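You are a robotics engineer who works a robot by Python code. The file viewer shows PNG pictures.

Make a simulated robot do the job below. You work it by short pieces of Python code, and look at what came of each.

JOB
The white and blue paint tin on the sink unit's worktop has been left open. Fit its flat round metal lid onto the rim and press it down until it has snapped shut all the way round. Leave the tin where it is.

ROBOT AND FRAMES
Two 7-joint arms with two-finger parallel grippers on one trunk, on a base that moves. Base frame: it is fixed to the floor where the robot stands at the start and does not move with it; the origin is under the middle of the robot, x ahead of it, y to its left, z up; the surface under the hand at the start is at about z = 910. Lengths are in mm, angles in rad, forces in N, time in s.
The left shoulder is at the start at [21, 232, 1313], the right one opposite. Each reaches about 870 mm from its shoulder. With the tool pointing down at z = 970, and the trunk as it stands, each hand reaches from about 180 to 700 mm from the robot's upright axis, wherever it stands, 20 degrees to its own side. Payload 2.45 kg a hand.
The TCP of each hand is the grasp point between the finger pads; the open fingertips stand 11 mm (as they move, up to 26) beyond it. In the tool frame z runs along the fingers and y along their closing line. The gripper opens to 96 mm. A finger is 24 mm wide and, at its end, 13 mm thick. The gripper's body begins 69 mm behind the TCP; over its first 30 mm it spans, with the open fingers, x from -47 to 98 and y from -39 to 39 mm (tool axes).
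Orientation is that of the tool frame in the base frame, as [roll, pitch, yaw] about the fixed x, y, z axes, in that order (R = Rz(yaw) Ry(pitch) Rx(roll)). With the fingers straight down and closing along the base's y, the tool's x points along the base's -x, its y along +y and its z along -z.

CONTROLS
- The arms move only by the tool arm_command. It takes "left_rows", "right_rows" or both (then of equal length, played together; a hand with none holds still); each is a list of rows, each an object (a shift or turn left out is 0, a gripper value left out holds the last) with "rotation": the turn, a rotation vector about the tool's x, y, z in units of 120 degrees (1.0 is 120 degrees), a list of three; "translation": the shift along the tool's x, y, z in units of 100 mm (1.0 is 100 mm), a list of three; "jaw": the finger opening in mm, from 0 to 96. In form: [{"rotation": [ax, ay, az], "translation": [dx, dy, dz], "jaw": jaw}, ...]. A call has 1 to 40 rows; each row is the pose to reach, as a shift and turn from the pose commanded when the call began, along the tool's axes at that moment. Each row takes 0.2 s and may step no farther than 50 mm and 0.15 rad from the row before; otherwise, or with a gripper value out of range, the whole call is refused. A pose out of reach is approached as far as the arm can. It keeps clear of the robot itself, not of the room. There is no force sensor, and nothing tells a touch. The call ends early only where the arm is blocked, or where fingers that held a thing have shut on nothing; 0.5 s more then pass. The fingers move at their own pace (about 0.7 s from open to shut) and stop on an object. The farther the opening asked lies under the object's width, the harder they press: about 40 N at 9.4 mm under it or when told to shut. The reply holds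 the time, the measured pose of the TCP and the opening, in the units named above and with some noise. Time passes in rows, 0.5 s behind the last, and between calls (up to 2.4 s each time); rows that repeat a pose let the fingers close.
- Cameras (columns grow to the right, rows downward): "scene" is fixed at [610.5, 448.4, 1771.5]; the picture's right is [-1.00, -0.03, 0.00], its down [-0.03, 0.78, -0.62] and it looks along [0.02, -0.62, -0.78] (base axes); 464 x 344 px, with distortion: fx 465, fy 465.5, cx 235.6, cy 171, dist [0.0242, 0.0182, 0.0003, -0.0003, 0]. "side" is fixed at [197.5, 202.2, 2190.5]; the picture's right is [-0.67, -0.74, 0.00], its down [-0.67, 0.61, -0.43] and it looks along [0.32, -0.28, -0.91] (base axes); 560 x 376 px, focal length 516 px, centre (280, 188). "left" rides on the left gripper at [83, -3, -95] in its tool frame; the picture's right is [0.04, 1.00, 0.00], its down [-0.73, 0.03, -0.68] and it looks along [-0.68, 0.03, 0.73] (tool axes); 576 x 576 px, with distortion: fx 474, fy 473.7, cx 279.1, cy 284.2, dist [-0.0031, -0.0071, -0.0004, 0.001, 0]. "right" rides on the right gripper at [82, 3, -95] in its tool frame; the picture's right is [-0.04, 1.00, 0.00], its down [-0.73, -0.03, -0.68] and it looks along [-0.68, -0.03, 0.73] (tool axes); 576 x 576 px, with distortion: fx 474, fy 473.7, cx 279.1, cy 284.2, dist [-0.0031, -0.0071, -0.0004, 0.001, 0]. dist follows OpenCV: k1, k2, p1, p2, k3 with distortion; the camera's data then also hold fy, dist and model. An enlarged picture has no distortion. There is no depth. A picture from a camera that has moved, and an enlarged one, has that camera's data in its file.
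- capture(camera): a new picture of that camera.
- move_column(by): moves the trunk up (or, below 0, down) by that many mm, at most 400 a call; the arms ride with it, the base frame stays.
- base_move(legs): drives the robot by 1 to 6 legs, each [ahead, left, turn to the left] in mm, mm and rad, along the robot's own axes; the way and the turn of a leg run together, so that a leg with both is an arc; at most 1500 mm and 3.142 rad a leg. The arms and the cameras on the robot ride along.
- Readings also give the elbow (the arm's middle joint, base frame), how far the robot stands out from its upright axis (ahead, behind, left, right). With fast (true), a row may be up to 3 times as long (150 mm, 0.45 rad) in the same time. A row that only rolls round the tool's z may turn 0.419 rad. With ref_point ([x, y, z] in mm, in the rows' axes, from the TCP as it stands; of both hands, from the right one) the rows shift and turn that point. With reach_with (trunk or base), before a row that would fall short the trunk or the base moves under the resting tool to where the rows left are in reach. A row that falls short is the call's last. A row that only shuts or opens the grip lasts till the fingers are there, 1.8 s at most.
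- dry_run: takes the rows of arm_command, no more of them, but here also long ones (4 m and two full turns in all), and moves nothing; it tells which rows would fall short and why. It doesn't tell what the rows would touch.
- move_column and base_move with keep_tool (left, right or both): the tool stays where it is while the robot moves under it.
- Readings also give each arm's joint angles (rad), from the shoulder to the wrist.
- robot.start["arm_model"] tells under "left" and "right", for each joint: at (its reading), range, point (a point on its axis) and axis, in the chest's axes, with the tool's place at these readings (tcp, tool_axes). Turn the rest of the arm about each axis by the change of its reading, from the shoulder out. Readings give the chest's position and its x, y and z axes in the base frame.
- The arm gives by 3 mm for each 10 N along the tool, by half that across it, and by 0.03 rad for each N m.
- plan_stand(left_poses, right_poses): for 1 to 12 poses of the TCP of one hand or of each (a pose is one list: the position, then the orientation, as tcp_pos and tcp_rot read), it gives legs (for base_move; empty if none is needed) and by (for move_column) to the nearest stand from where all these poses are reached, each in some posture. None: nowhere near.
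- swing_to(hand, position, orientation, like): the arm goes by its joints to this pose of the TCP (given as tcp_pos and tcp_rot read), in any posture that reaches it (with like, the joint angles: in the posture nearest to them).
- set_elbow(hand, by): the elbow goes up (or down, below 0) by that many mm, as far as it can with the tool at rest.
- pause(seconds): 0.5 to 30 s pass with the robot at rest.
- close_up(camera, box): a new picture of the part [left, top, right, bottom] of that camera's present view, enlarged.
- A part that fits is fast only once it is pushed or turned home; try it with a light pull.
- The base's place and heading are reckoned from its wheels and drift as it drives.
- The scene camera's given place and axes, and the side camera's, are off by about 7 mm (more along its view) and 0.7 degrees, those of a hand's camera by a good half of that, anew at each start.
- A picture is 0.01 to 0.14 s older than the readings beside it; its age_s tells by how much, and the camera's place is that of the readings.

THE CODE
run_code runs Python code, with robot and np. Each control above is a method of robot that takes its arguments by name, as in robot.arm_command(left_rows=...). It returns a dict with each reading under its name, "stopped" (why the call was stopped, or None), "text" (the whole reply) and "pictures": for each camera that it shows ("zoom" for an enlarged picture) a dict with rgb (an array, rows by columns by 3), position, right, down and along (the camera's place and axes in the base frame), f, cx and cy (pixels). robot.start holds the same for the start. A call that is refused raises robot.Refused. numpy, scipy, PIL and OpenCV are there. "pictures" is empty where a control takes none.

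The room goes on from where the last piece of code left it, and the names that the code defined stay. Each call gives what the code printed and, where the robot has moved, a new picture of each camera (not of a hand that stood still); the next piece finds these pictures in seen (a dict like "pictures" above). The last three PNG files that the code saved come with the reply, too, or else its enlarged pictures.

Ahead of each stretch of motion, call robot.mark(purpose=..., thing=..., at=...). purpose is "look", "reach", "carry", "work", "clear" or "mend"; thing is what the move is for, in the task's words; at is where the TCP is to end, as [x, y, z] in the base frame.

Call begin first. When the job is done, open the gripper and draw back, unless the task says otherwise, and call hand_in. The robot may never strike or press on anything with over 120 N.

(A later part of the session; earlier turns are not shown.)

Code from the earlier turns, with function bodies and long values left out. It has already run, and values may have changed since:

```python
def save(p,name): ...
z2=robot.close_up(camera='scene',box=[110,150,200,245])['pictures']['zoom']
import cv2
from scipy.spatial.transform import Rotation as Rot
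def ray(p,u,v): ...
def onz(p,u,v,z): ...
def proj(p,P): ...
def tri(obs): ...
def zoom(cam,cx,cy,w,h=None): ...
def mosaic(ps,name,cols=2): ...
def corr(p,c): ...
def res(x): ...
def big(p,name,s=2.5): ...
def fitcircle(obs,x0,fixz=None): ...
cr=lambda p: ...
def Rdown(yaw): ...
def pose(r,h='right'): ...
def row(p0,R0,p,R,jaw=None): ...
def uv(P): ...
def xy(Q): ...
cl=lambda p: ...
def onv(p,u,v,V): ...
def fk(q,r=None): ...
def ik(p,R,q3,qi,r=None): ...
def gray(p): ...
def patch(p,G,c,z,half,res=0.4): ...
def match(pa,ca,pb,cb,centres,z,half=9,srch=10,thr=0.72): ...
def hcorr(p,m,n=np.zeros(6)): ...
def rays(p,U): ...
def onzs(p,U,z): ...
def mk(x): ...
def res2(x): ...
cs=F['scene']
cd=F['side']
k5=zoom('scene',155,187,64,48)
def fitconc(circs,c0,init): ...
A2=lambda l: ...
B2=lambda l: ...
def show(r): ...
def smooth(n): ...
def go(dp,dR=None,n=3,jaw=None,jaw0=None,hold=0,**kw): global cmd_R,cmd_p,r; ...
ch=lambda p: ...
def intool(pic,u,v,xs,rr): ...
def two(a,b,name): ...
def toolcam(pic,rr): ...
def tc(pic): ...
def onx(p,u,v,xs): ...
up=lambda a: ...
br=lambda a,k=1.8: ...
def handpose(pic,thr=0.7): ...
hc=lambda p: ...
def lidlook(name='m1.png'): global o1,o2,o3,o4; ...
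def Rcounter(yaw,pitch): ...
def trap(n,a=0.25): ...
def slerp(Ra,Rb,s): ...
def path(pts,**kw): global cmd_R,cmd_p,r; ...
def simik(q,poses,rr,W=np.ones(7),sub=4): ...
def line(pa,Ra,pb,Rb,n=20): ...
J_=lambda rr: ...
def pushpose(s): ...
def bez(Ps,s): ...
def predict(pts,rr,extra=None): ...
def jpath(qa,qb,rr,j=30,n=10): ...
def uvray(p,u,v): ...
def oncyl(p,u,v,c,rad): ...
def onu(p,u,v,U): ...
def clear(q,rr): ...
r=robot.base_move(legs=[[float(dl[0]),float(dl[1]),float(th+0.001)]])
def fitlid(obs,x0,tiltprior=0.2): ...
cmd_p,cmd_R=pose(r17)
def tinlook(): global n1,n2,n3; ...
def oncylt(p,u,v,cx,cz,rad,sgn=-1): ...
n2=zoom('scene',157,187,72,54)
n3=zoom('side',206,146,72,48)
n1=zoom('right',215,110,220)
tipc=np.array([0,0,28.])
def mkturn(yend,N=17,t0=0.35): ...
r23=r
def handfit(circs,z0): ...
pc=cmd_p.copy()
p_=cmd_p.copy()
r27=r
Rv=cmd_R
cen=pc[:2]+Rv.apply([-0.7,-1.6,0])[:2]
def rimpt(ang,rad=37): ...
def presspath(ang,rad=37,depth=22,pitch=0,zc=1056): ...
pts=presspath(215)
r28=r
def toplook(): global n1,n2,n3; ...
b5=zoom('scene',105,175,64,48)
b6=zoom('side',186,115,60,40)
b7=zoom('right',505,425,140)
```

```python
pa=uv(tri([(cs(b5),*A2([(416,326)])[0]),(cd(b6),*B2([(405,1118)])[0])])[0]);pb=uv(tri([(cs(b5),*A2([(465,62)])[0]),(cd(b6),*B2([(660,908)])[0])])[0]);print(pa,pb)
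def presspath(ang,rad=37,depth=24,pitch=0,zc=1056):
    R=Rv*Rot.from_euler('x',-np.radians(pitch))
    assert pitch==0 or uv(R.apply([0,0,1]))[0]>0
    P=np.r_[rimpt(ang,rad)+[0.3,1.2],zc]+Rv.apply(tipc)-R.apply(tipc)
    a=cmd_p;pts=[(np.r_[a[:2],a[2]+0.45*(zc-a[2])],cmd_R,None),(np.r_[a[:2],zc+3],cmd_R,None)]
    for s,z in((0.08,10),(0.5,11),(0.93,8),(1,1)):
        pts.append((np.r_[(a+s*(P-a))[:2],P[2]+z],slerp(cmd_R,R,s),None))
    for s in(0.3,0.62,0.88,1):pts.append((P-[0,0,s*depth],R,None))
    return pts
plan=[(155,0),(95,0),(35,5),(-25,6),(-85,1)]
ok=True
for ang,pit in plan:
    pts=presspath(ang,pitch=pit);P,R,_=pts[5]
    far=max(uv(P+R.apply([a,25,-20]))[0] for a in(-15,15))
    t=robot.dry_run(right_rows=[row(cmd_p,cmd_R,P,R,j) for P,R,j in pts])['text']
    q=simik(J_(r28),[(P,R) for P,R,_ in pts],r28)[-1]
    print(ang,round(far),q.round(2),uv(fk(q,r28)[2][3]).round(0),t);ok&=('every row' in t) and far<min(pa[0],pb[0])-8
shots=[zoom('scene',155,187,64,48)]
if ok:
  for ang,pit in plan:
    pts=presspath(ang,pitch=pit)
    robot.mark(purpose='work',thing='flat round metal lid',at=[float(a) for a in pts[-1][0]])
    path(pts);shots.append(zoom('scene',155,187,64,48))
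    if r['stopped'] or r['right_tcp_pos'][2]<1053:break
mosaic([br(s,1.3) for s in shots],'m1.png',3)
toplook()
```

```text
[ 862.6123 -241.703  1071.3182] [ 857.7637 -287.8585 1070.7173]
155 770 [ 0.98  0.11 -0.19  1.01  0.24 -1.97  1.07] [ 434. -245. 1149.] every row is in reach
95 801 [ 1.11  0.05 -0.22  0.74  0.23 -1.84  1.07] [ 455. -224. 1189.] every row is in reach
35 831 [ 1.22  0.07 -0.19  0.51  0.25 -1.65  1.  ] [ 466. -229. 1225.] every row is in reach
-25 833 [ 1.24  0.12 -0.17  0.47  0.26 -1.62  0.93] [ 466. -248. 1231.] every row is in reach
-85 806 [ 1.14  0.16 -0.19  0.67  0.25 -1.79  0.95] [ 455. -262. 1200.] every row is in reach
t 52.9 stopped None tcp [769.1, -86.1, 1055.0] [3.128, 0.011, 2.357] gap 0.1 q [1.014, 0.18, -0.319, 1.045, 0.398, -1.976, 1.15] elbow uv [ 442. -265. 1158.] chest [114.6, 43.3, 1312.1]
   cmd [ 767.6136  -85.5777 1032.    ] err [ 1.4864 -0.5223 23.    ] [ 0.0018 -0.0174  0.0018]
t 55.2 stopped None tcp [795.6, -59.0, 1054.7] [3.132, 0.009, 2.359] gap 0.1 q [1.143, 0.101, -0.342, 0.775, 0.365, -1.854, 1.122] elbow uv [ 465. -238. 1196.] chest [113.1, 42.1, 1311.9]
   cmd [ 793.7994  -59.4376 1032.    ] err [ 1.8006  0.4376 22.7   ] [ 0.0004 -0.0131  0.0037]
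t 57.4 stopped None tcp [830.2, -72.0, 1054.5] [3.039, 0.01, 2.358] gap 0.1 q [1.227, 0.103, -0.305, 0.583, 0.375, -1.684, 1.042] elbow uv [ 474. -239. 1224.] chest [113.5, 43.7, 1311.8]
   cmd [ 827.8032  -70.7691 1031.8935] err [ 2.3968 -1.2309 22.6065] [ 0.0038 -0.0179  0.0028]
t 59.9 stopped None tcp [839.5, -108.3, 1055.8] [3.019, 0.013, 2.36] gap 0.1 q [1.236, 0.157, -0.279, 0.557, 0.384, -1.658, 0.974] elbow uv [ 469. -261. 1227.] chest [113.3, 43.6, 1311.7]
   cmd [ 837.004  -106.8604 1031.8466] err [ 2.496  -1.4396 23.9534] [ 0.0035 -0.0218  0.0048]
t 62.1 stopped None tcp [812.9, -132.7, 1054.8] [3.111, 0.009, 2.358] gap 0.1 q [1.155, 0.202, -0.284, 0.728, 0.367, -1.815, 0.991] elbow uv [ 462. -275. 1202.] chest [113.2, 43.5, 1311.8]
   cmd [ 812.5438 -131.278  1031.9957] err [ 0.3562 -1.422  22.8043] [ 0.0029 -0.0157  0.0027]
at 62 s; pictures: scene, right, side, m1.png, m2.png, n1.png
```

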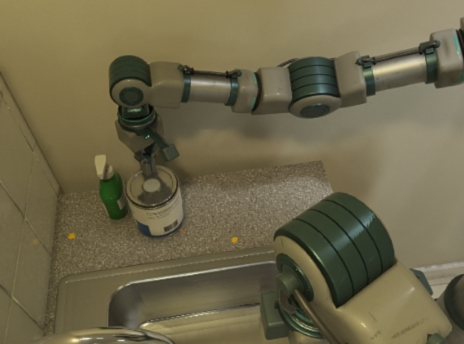

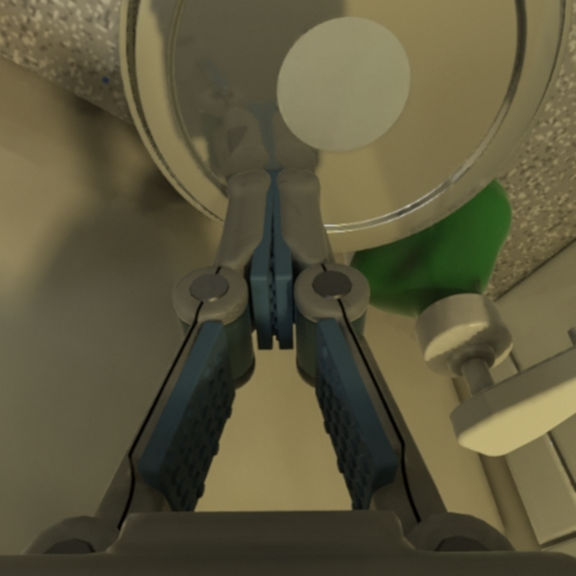

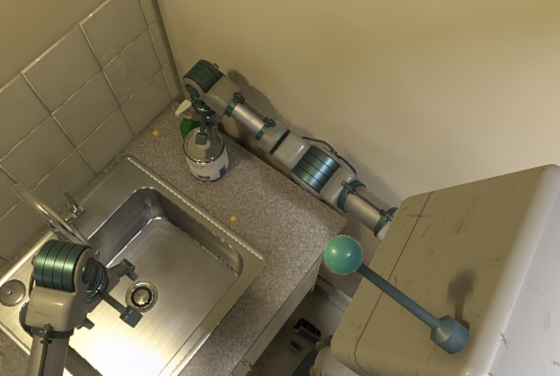

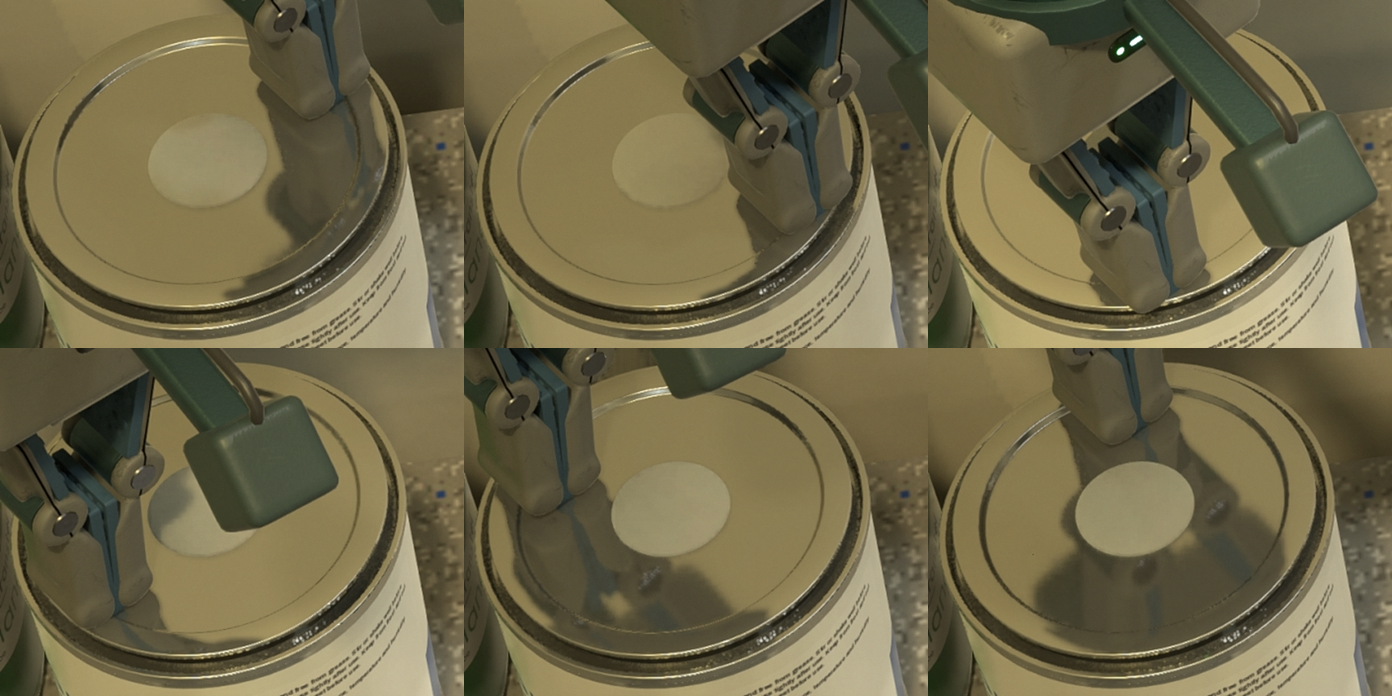

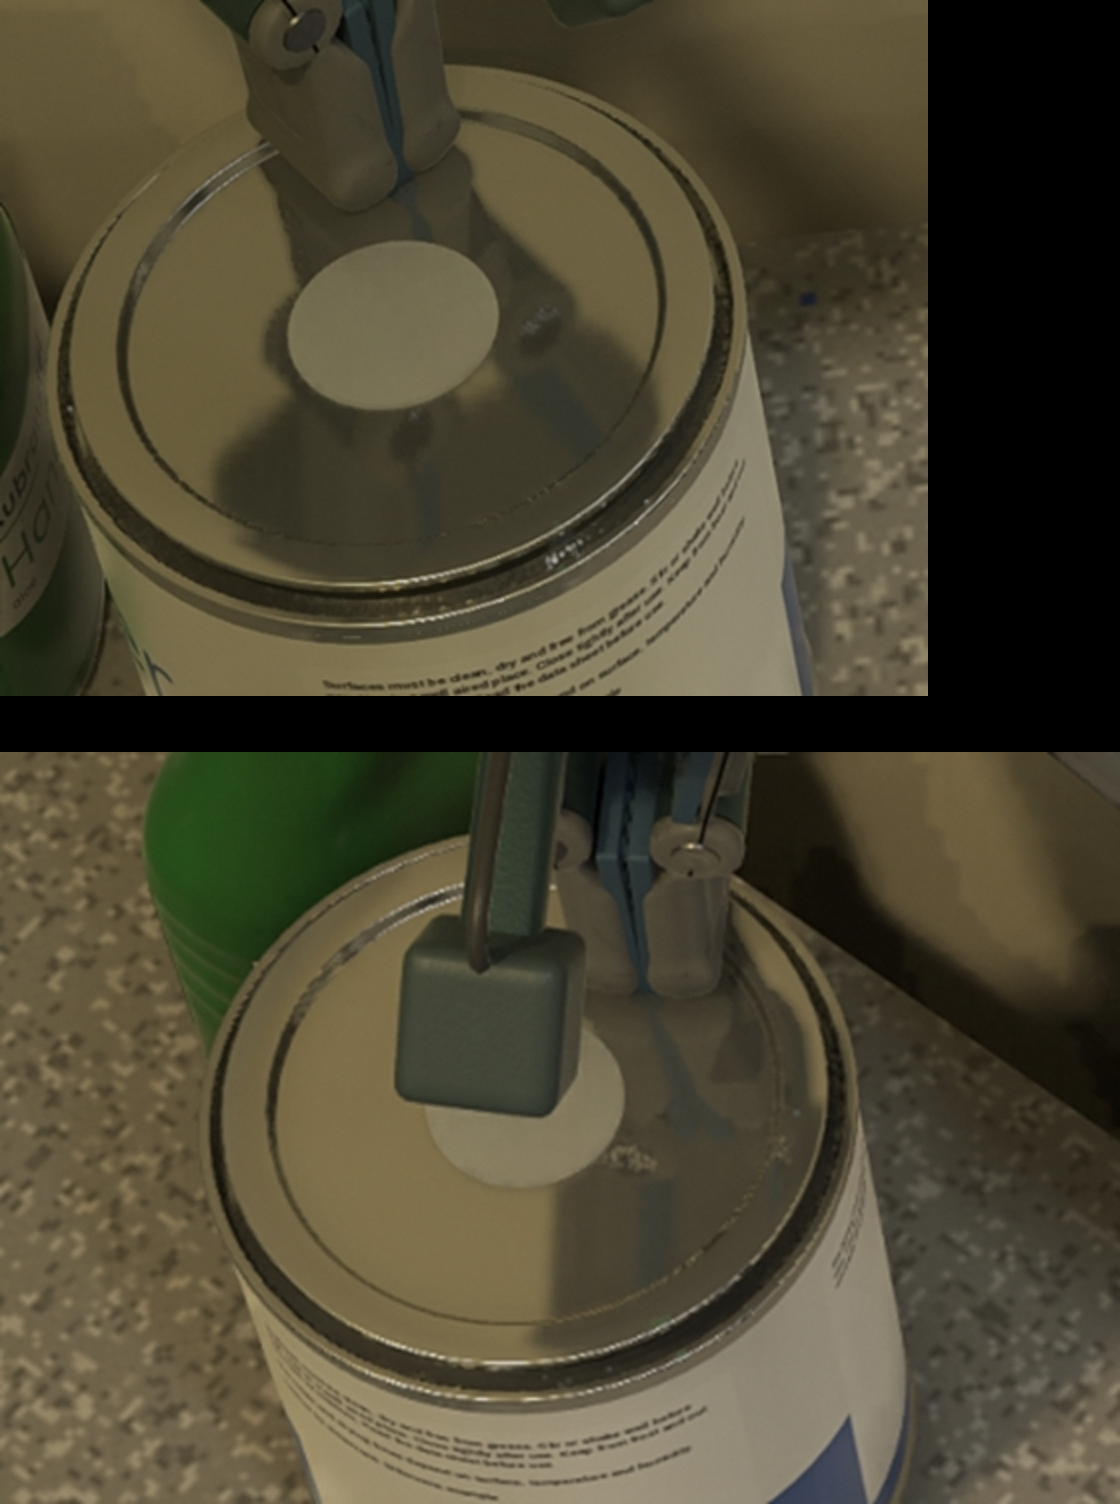

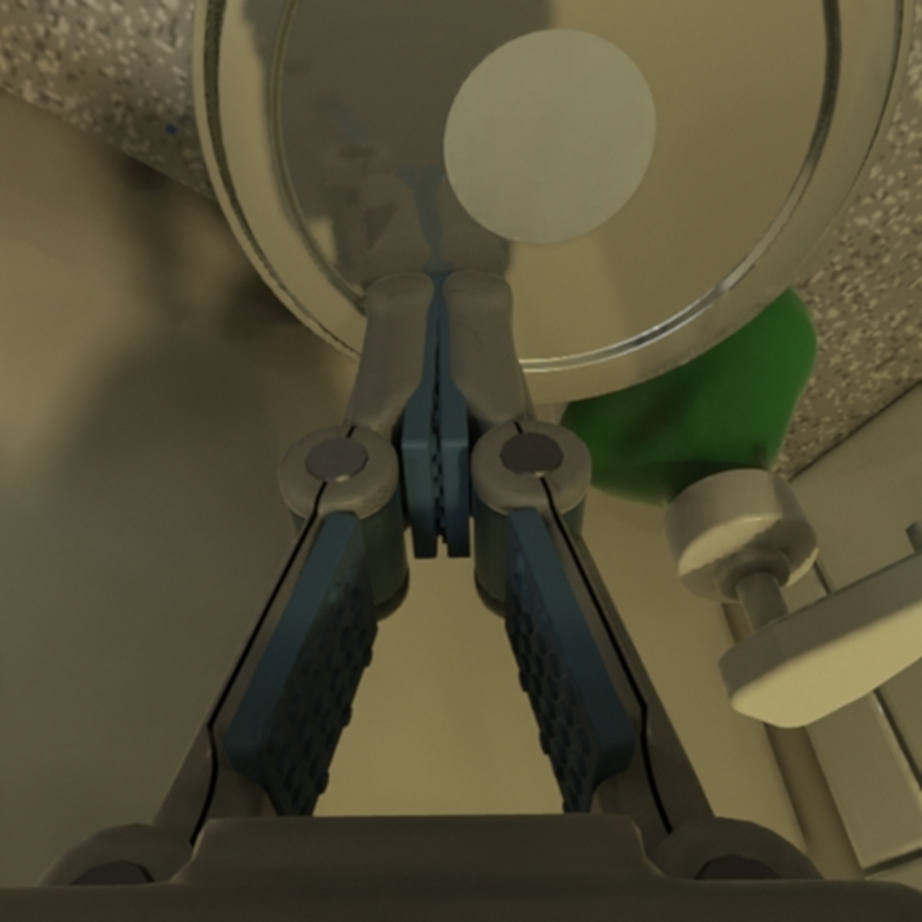

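```python
pre=zoom('scene',155,187,64,48);preh=n1
p_=cmd_p.copy()
pts=[(np.r_[p_[:2],z],cmd_R,None) for z in(1039,1048,1053.8)]+[(np.r_[(p_+xy([-0.3*s,3.5*s,0]))[:2],1053.8],cmd_R,None) for s in(0.3,0.7,1)]
robot.mark(purpose='work',thing='flat round metal lid',at=[float(a) for a in pts[-1][0]])
path(pts);r30=r
post=zoom('scene',155,187,64,48)
def shift(A,B,box):
    x0,y0,x1,y1=box;hp=lambda p:(lambda G:cv2.resize(G-cv2.GaussianBlur(G,(0,0),4),None,fx=4,fy=4,interpolation=cv2.INTER_CUBIC))(gray(p))
    a=hp(A)[4*y0:4*y1,4*x0:4*x1];b=cv2.copyMakeBorder(hp(B),60,60,60,60,cv2.BORDER_CONSTANT)[4*y0:4*y1+120,4*x0:4*x1+120]
    _,mx,_,l=cv2.minMaxLoc(cv2.matchTemplate(b,a,cv2.TM_CCOEFF_NORMED));return ((np.array(l)-60)/4*0.28).round(2),round(mx,2)
print('mm: lid label',shift(pre,post,(140,150,275,215)),'lid edge',shift(pre,post,(45,170,130,280)),'tin text',shift(pre,post,(330,260,410,340)),'finger',shift(pre,post,(160,10,245,75)))
two(pre,post,'m2.png')
n1=zoom('right',288,288,576);mosaic([preh,n1],'m1.png')
```

```text
t 63.6 stopped None tcp [813.7, -130.6, 1054.8] [3.126, 0.0, 2.358] gap 0.1 q [1.147, 0.201, -0.284, 0.768, 0.365, -1.854, 1.005] elbow uv [ 460. -272. 1199.] chest [120.6, 40.8, 1311.7]
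   cmd [ 811.6435 -127.8825 1053.8   ] err [ 2.0565 -2.7175  1.    ] [-0.0013  0.0013  0.0027]
mm: lid label (array([0.  , 0.07]), 0.91) lid edge (array([0.  , 0.07]), 0.96) tin text (array([0.  , 0.07]), 0.98) finger (array([-0.7 ,  0.63]), 0.74)
at 64 s; pictures: scene, left, side, m2.png, m1.png
```

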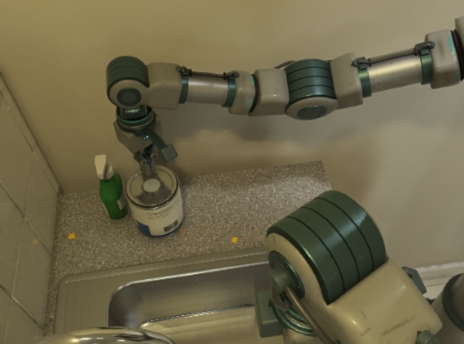

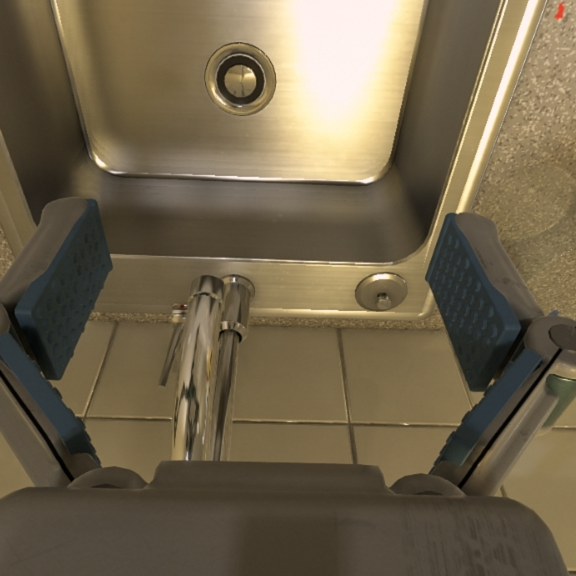

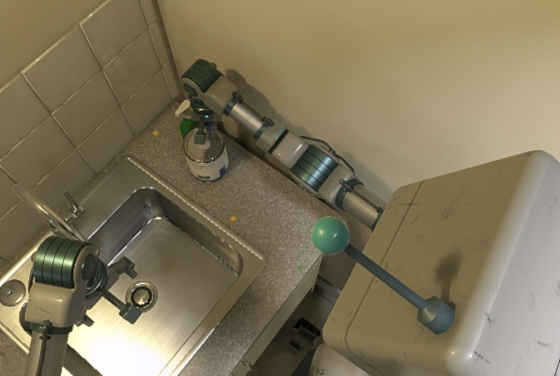

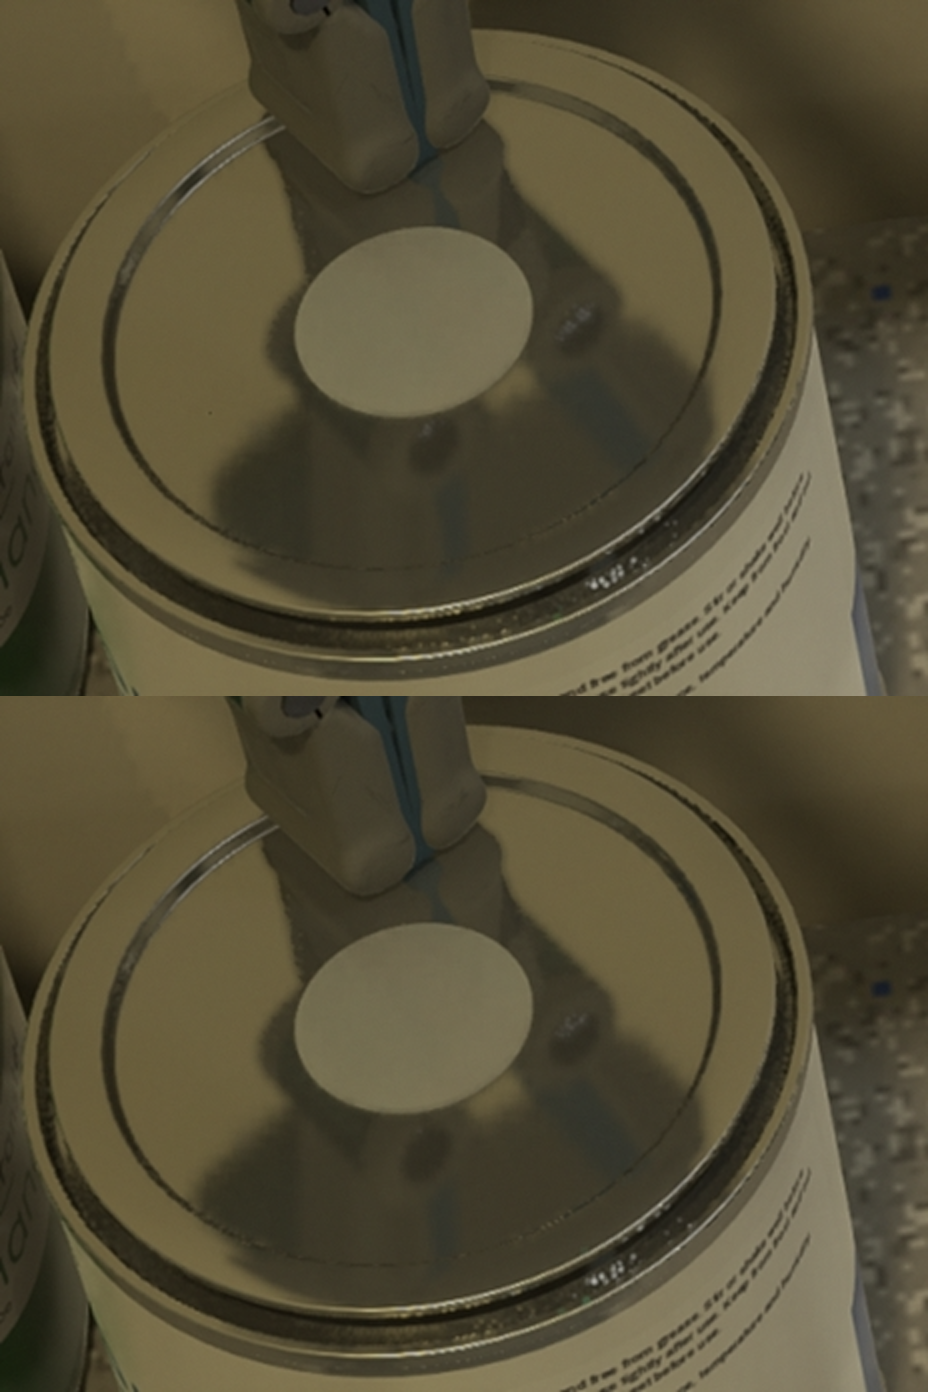

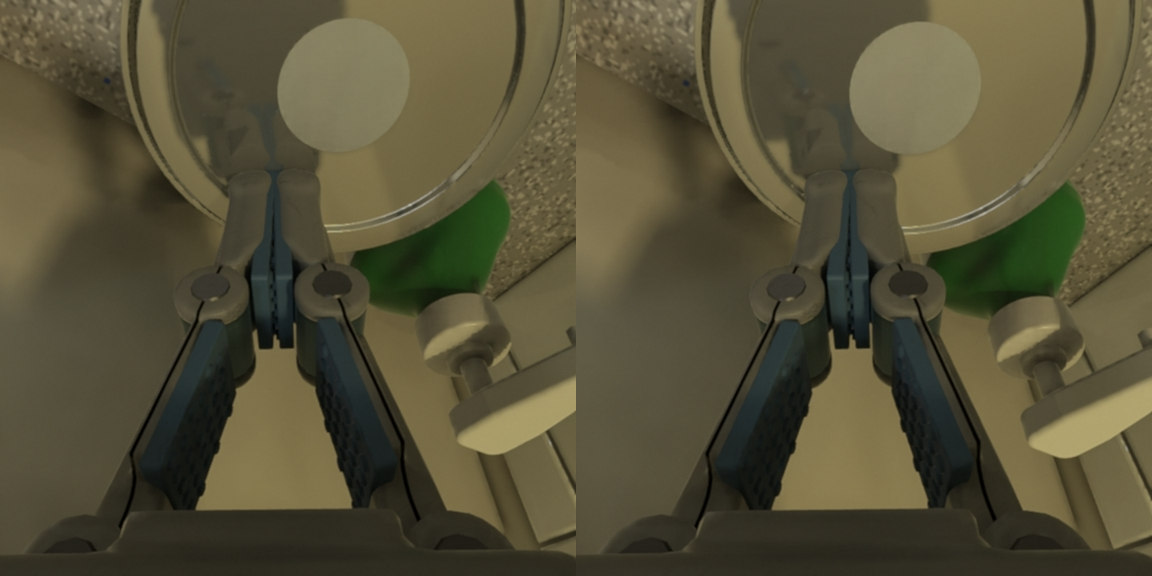

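```python
p_=cmd_p.copy();preh=n1
pts=[(p_+xy([-0.3*s,3*s,-0.8*min(1,2*s)]),cmd_R,None) for s in(0.3,0.7,1)]
robot.mark(purpose='work',thing='flat round metal lid',at=[float(a) for a in pts[-1][0]])
path(pts);r31=r
post2=zoom('scene',155,187,64,48)
print('mm: lid label',shift(pre,post2,(140,150,275,215)),'lid edge',shift(pre,post2,(45,170,130,280)),'tin text',shift(pre,post2,(330,260,410,340)),'tin rim',shift(pre,post2,(8,150,26,240)),'finger',shift(pre,post2,(160,10,245,75)))
two(pre,post2,'m2.png')
n1=zoom('right',288,288,576);mosaic([preh,n1],'m1.png')
```

```text
t 64.4 stopped None tcp [811.8, -128.4, 1055.0] [3.123, 0.004, 2.355] gap 0.1 q [1.14, 0.199, -0.283, 0.782, 0.365, -1.857, 1.012] elbow uv [ 462. -275. 1200.] chest [120.6, 40.8, 1311.8]
   cmd [ 810.8297 -124.9794 1053.    ] err [ 0.9703 -3.4206  2.    ] [-0.002  -0.0036 -0.0003]
mm: lid label (array([0.  , 0.07]), 0.86) lid edge (array([0., 0.]), 0.95) tin text (array([0.  , 0.07]), 0.99) tin rim (array([0., 0.]), 1.0) finger (array([-0.14,  2.73]), 0.67)
at 64 s; pictures: scene, side, m2.png, m1.png
```

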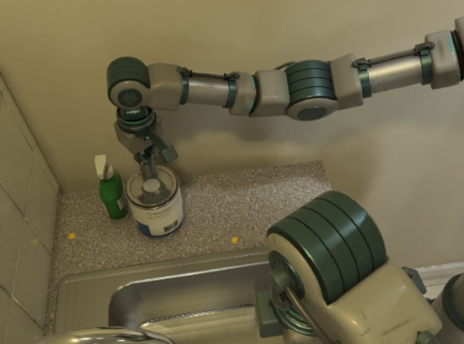

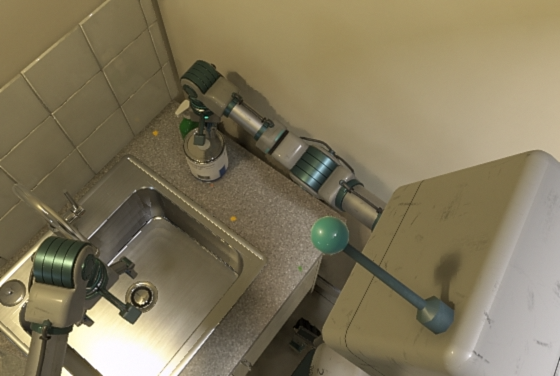

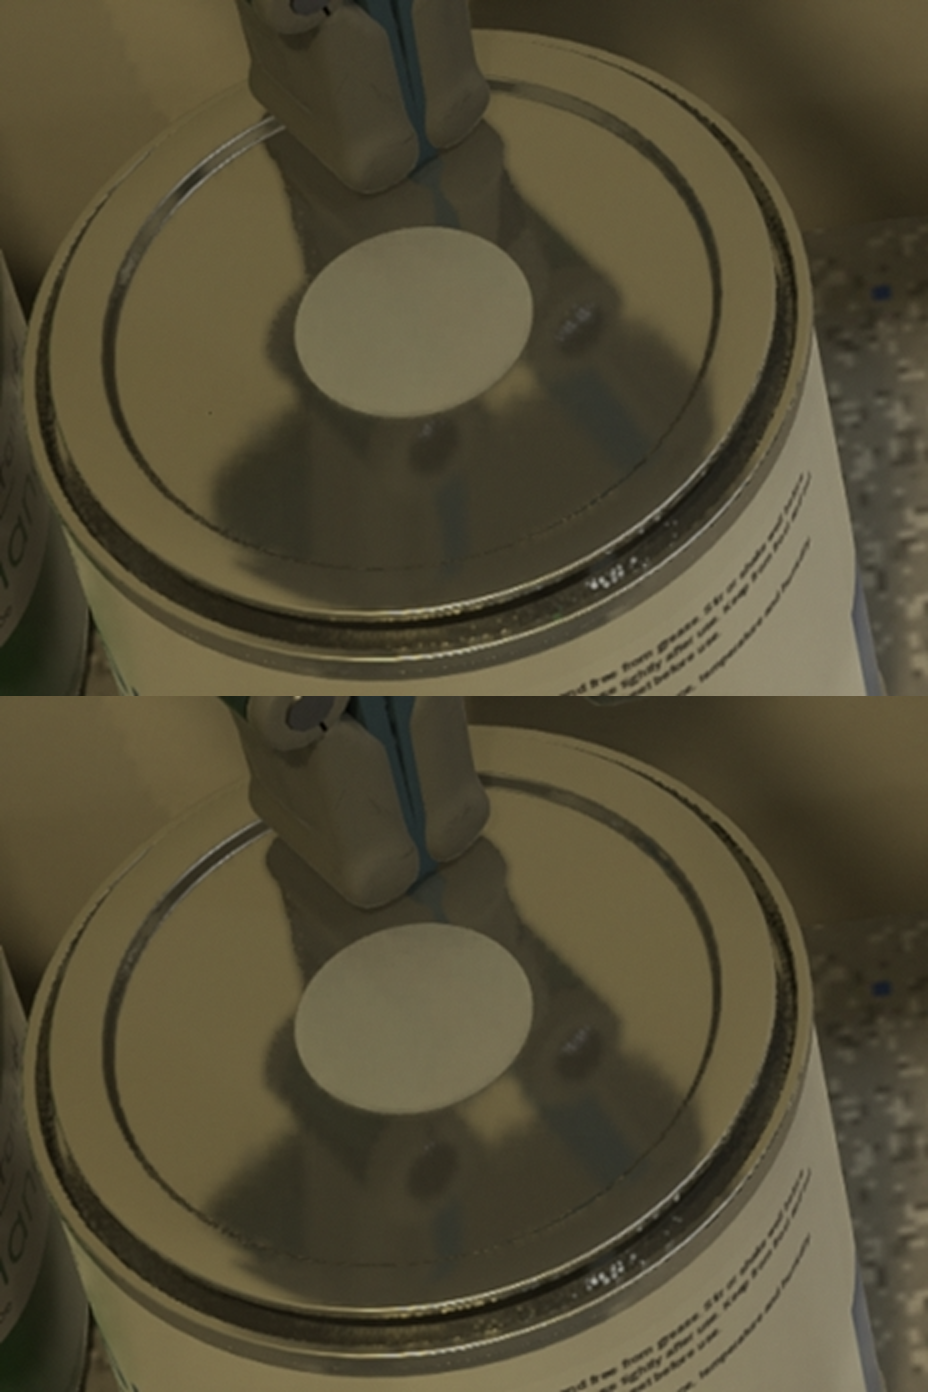

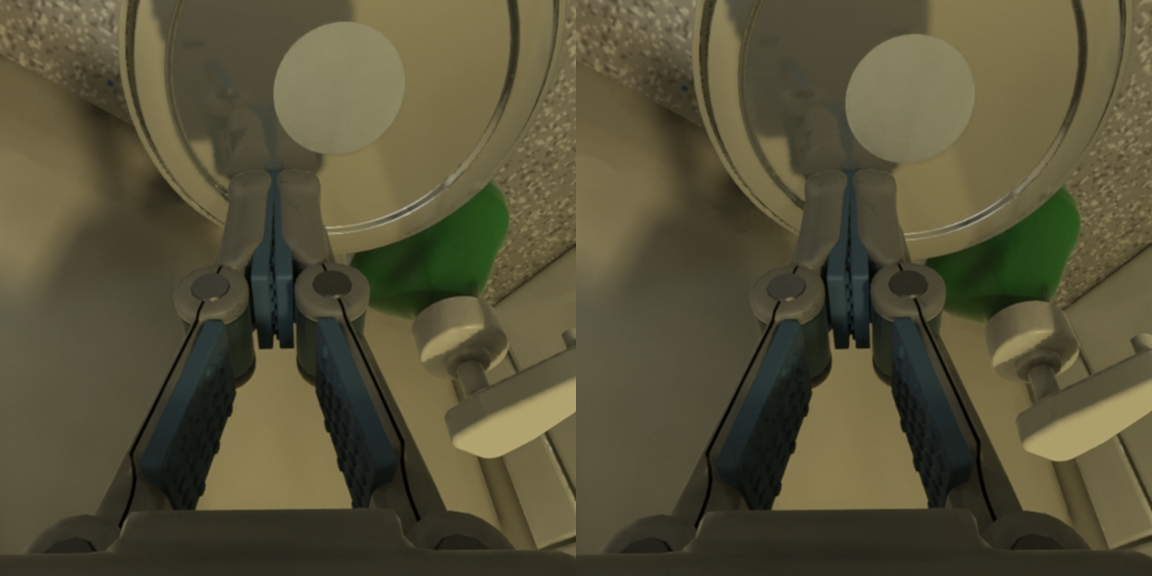

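```python
Pa=cmd_p.copy();Pe=xy([660,-190,1130]);Re=Rot.from_rotvec(-np.radians(32)*xy([0,1,0]))*Rv
N=10;pts=[]
for i,(s,t) in enumerate(zip(trap(N,0.3),np.r_[0,trap(N-1,0.25)])):
    pts.append((bez([Pa,Pa+[0,0,55],Pe],s),slerp(cmd_R,Re,t),None if i<3 else 96))
qs=simik(J_(r31),[(P,R) for P,R,_ in pts],r31)
ev=[int(uv(fk(q,r31)[2][3])[1]) for q in qs];print(ev,[round(q[5],2) for q in qs])
assert min(ev)>-295 and min(q[5] for q in qs)>-2.0
robot.mark(purpose='clear',thing='paint tin',at=[float(a) for a in Pe])
path(pts);r32=r
n2=zoom('scene',155,187,64,48);n3=zoom('side',205,145,66,44);two(n2,n3,'m2.png')
print('tin shift mm',shift(k5,n2,(330,260,410,340)))
w=robot.close_up(camera='scene',box=[110,150,200,245])['pictures']['zoom'];mosaic([z2,w],'m1.png')
```

```text
[-273, -275, -281, -287, -291, -292, -291, -290, -289, -288] [np.float64(-1.86), np.float64(-1.88), np.float64(-1.91), np.float64(-1.94), np.float64(-1.97), np.float64(-1.99), np.float64(-2.02), np.float64(-2.03), np.float64(-2.03), np.float64(-2.03)]
Traceback (most recent call last):
  File "code70", line 8, in <module>
    assert min(ev)>-295 and min(q[5] for q in qs)>-2.0
           ^^^^^^^^^^^^^^^^^^^^^^^^^^^^^^^^^^^^^^^^^^^
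AssertionError
at 64 s; pictures: none, as the robot has not moved
```

```python
Pe=xy([660,-180,1122]);Re=Rot.from_rotvec(-np.radians(42)*xy([0,1,0]))*Rv
pts=[]
for i,(s,t) in enumerate(zip(trap(N,0.3),np.r_[0,trap(N-1,0.25)])):
    pts.append((bez([Pa,Pa+[0,0,55],Pe],s),slerp(cmd_R,Re,t),None if i<3 else 96))
qs=simik(J_(r31),[(P,R) for P,R,_ in pts],r31)
ev=[int(uv(fk(q,r31)[2][3])[1]) for q in qs];low=min((P+R.apply([a,b,c]))[2] for P,R,j in pts[3:] for a in(-13,13) for b,c in((-61,12),(-40,26),(61,12)))
print(ev,[float(round(q[5],2)) for q in qs],low)
assert min(ev)>-295 and min(q[5] for q in qs)>-2.0 and low>1040
robot.mark(purpose='clear',thing='paint tin',at=[float(a) for a in Pe])
path(pts);r32=r
n2=zoom('scene',155,187,64,48);n3=zoom('side',205,145,66,44);two(n2,n3,'m2.png')
print('tin shift mm',shift(k5,n2,(330,260,410,340)))
w=robot.close_up(camera='scene',box=[110,150,200,245])['pictures']['zoom'];mosaic([z2,w],'m1.png')
```

```text
[-273, -276, -282, -289, -293, -295, -294, -293, -293, -292] [-1.86, -1.88, -1.91, -1.92, -1.92, -1.92, -1.91, -1.88, -1.86, -1.85] 1052.9983327288162
Traceback (most recent call last):
  File "code71", line 9, in <module>
    assert min(ev)>-295 and min(q[5] for q in qs)>-2.0 and low>1040
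           ^^^^^^^^^^^^^^^^^^^^^^^^^^^^^^^^^^^^^^^^^^^^^^^^^^^^^^^^
AssertionError
at 64 s; pictures: none, as the robot has not moved
```

```python
Re=Rcounter(np.radians(-80),np.radians(42))
pts=[]
for i,(s,t) in enumerate(zip(trap(N,0.3),np.r_[0,trap(N-1,0.25)])):
    pts.append((bez([Pa,Pa+[0,0,55],Pe],s),slerp(cmd_R,Re,t),None if i<3 else 96))
qs=simik(J_(r31),[(P,R) for P,R,_ in pts],r31)
ev=[int(uv(fk(q,r31)[2][3])[1]) for q in qs];low=min((P+R.apply([a,b,c]))[2] for P,R,j in pts[3:] for a in(-13,13) for b,c in((-61,12),(-40,26),(61,12)))
print(ev,[float(round(q[5],2)) for q in qs],low)
assert min(ev)>-295 and min(q[5] for q in qs)>-2.0 and low>1040
robot.mark(purpose='clear',thing='paint tin',at=[float(a) for a in Pe])
path(pts);r32=r
n2=zoom('scene',155,187,64,48);n3=zoom('side',205,145,66,44);two(n2,n3,'m2.png')
print('tin shift mm',shift(k5,n2,(330,260,410,340)))
w=robot.close_up(camera='scene',box=[110,150,200,245])['pictures']['zoom'];mosaic([z2,w],'m1.png')
```

```text
[-273, -276, -282, -286, -287, -283, -276, -268, -262, -260] [-1.86, -1.88, -1.91, -1.92, -1.93, -1.93, -1.92, -1.9, -1.87, -1.86] 1052.593766508624
t 66.9 stopped None tcp [682.6, -66.4, 1120.4] [2.414, 0.115, 1.872] gap 95.7 q [0.517, 0.175, -0.216, 2.103, 0.126, -1.843, 1.682] elbow uv [ 331. -266. 1031.] chest [121.0, 41.0, 1311.2]
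   cmd [ 681.1749  -63.2521 1122.    ] err [ 1.4251 -3.1479 -1.6   ] [ 0.002  -0.0016 -0.0025]
tin shift mm (array([-0.28,  0.28]), 0.94)
at 67 s; pictures: scene, right, side, m2.png, m1.png
```

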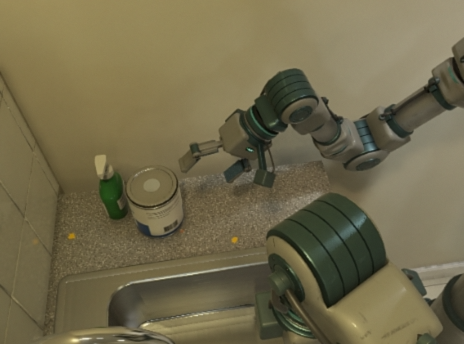

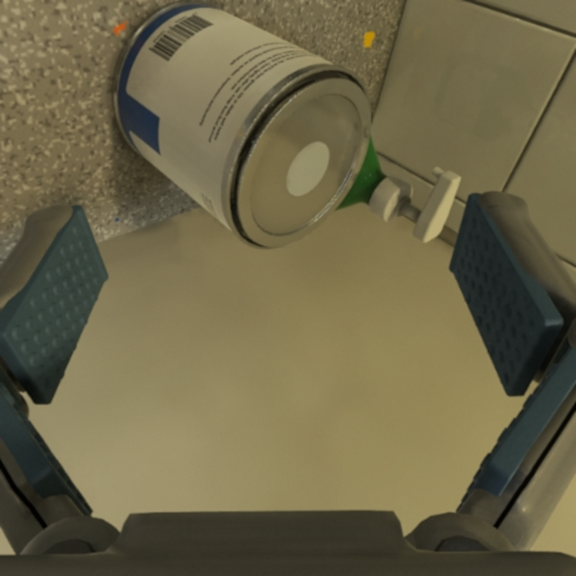

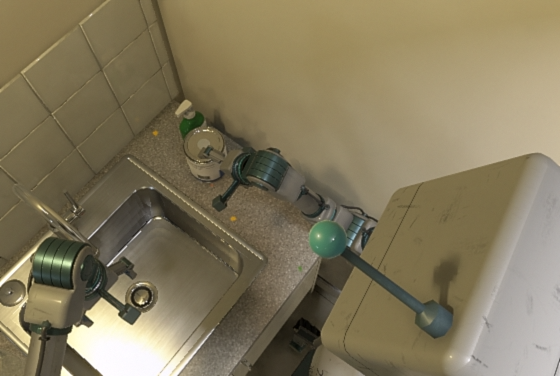

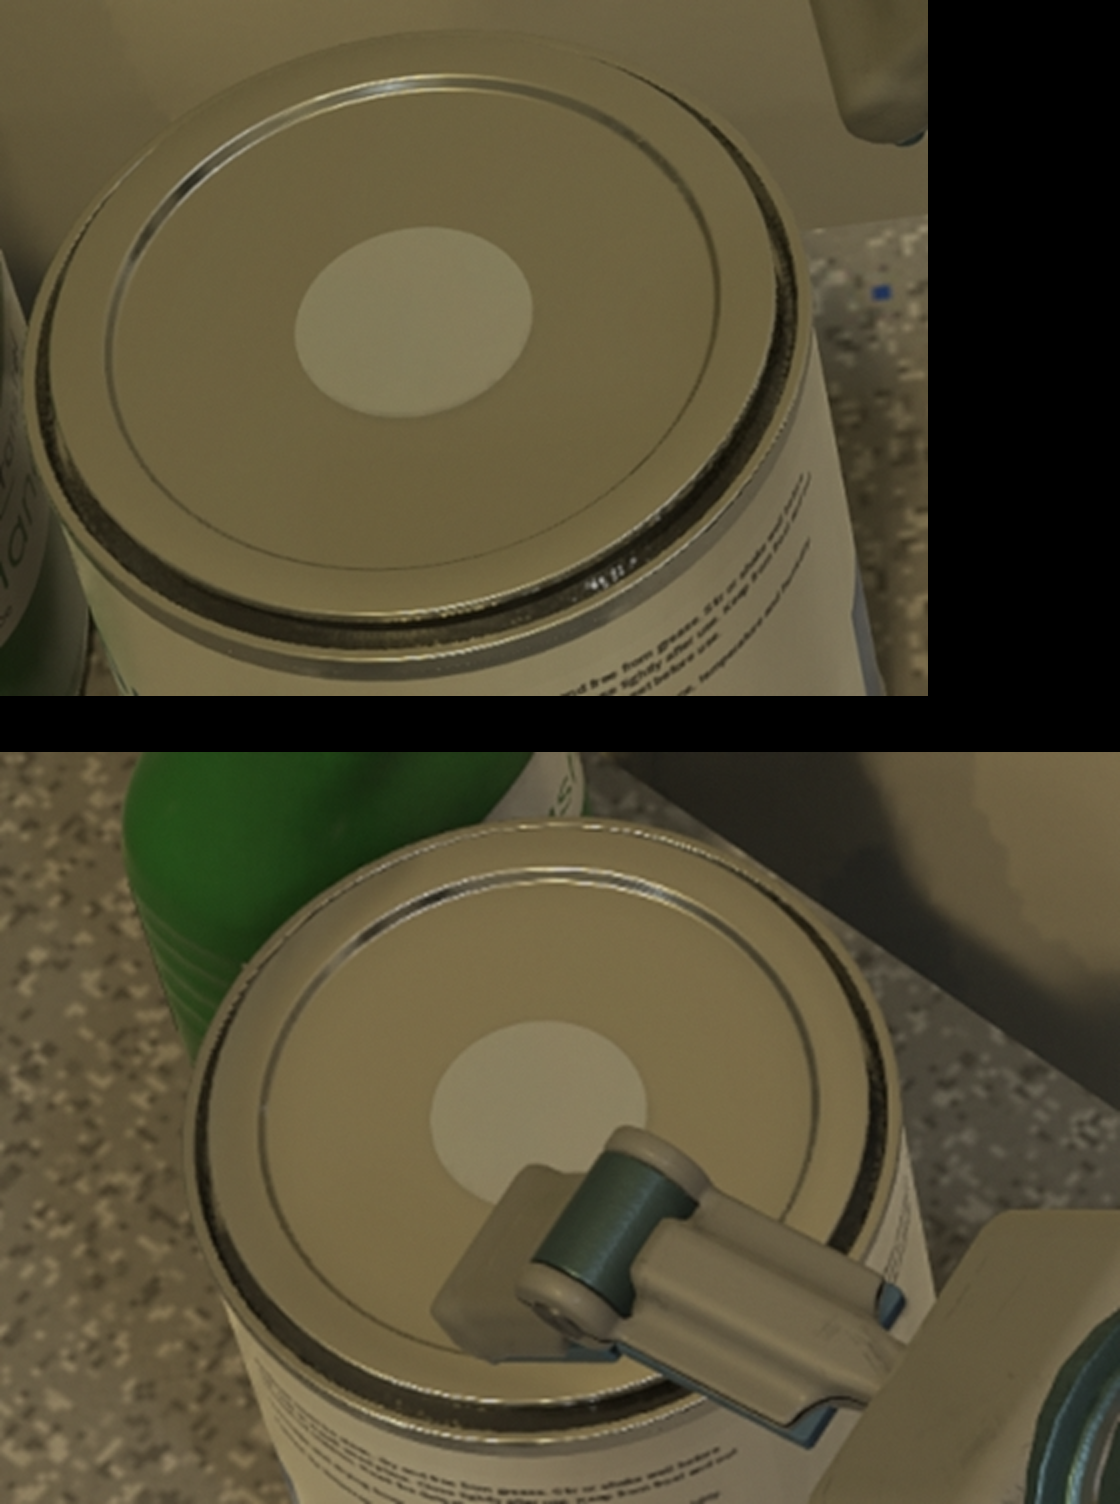

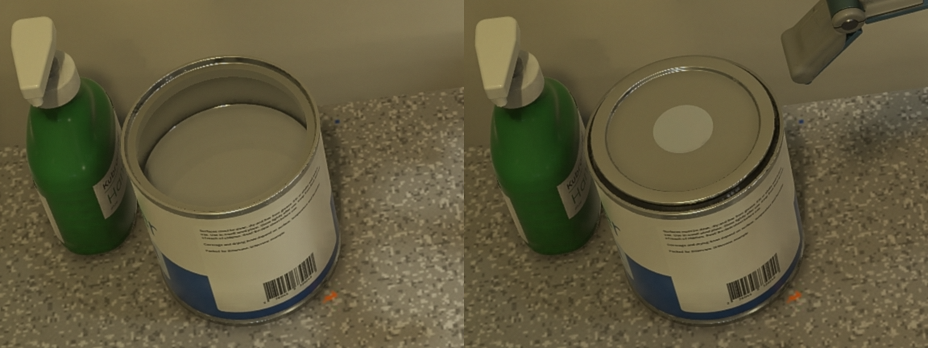

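Request:
hand_in()

```text
Handed in.
```

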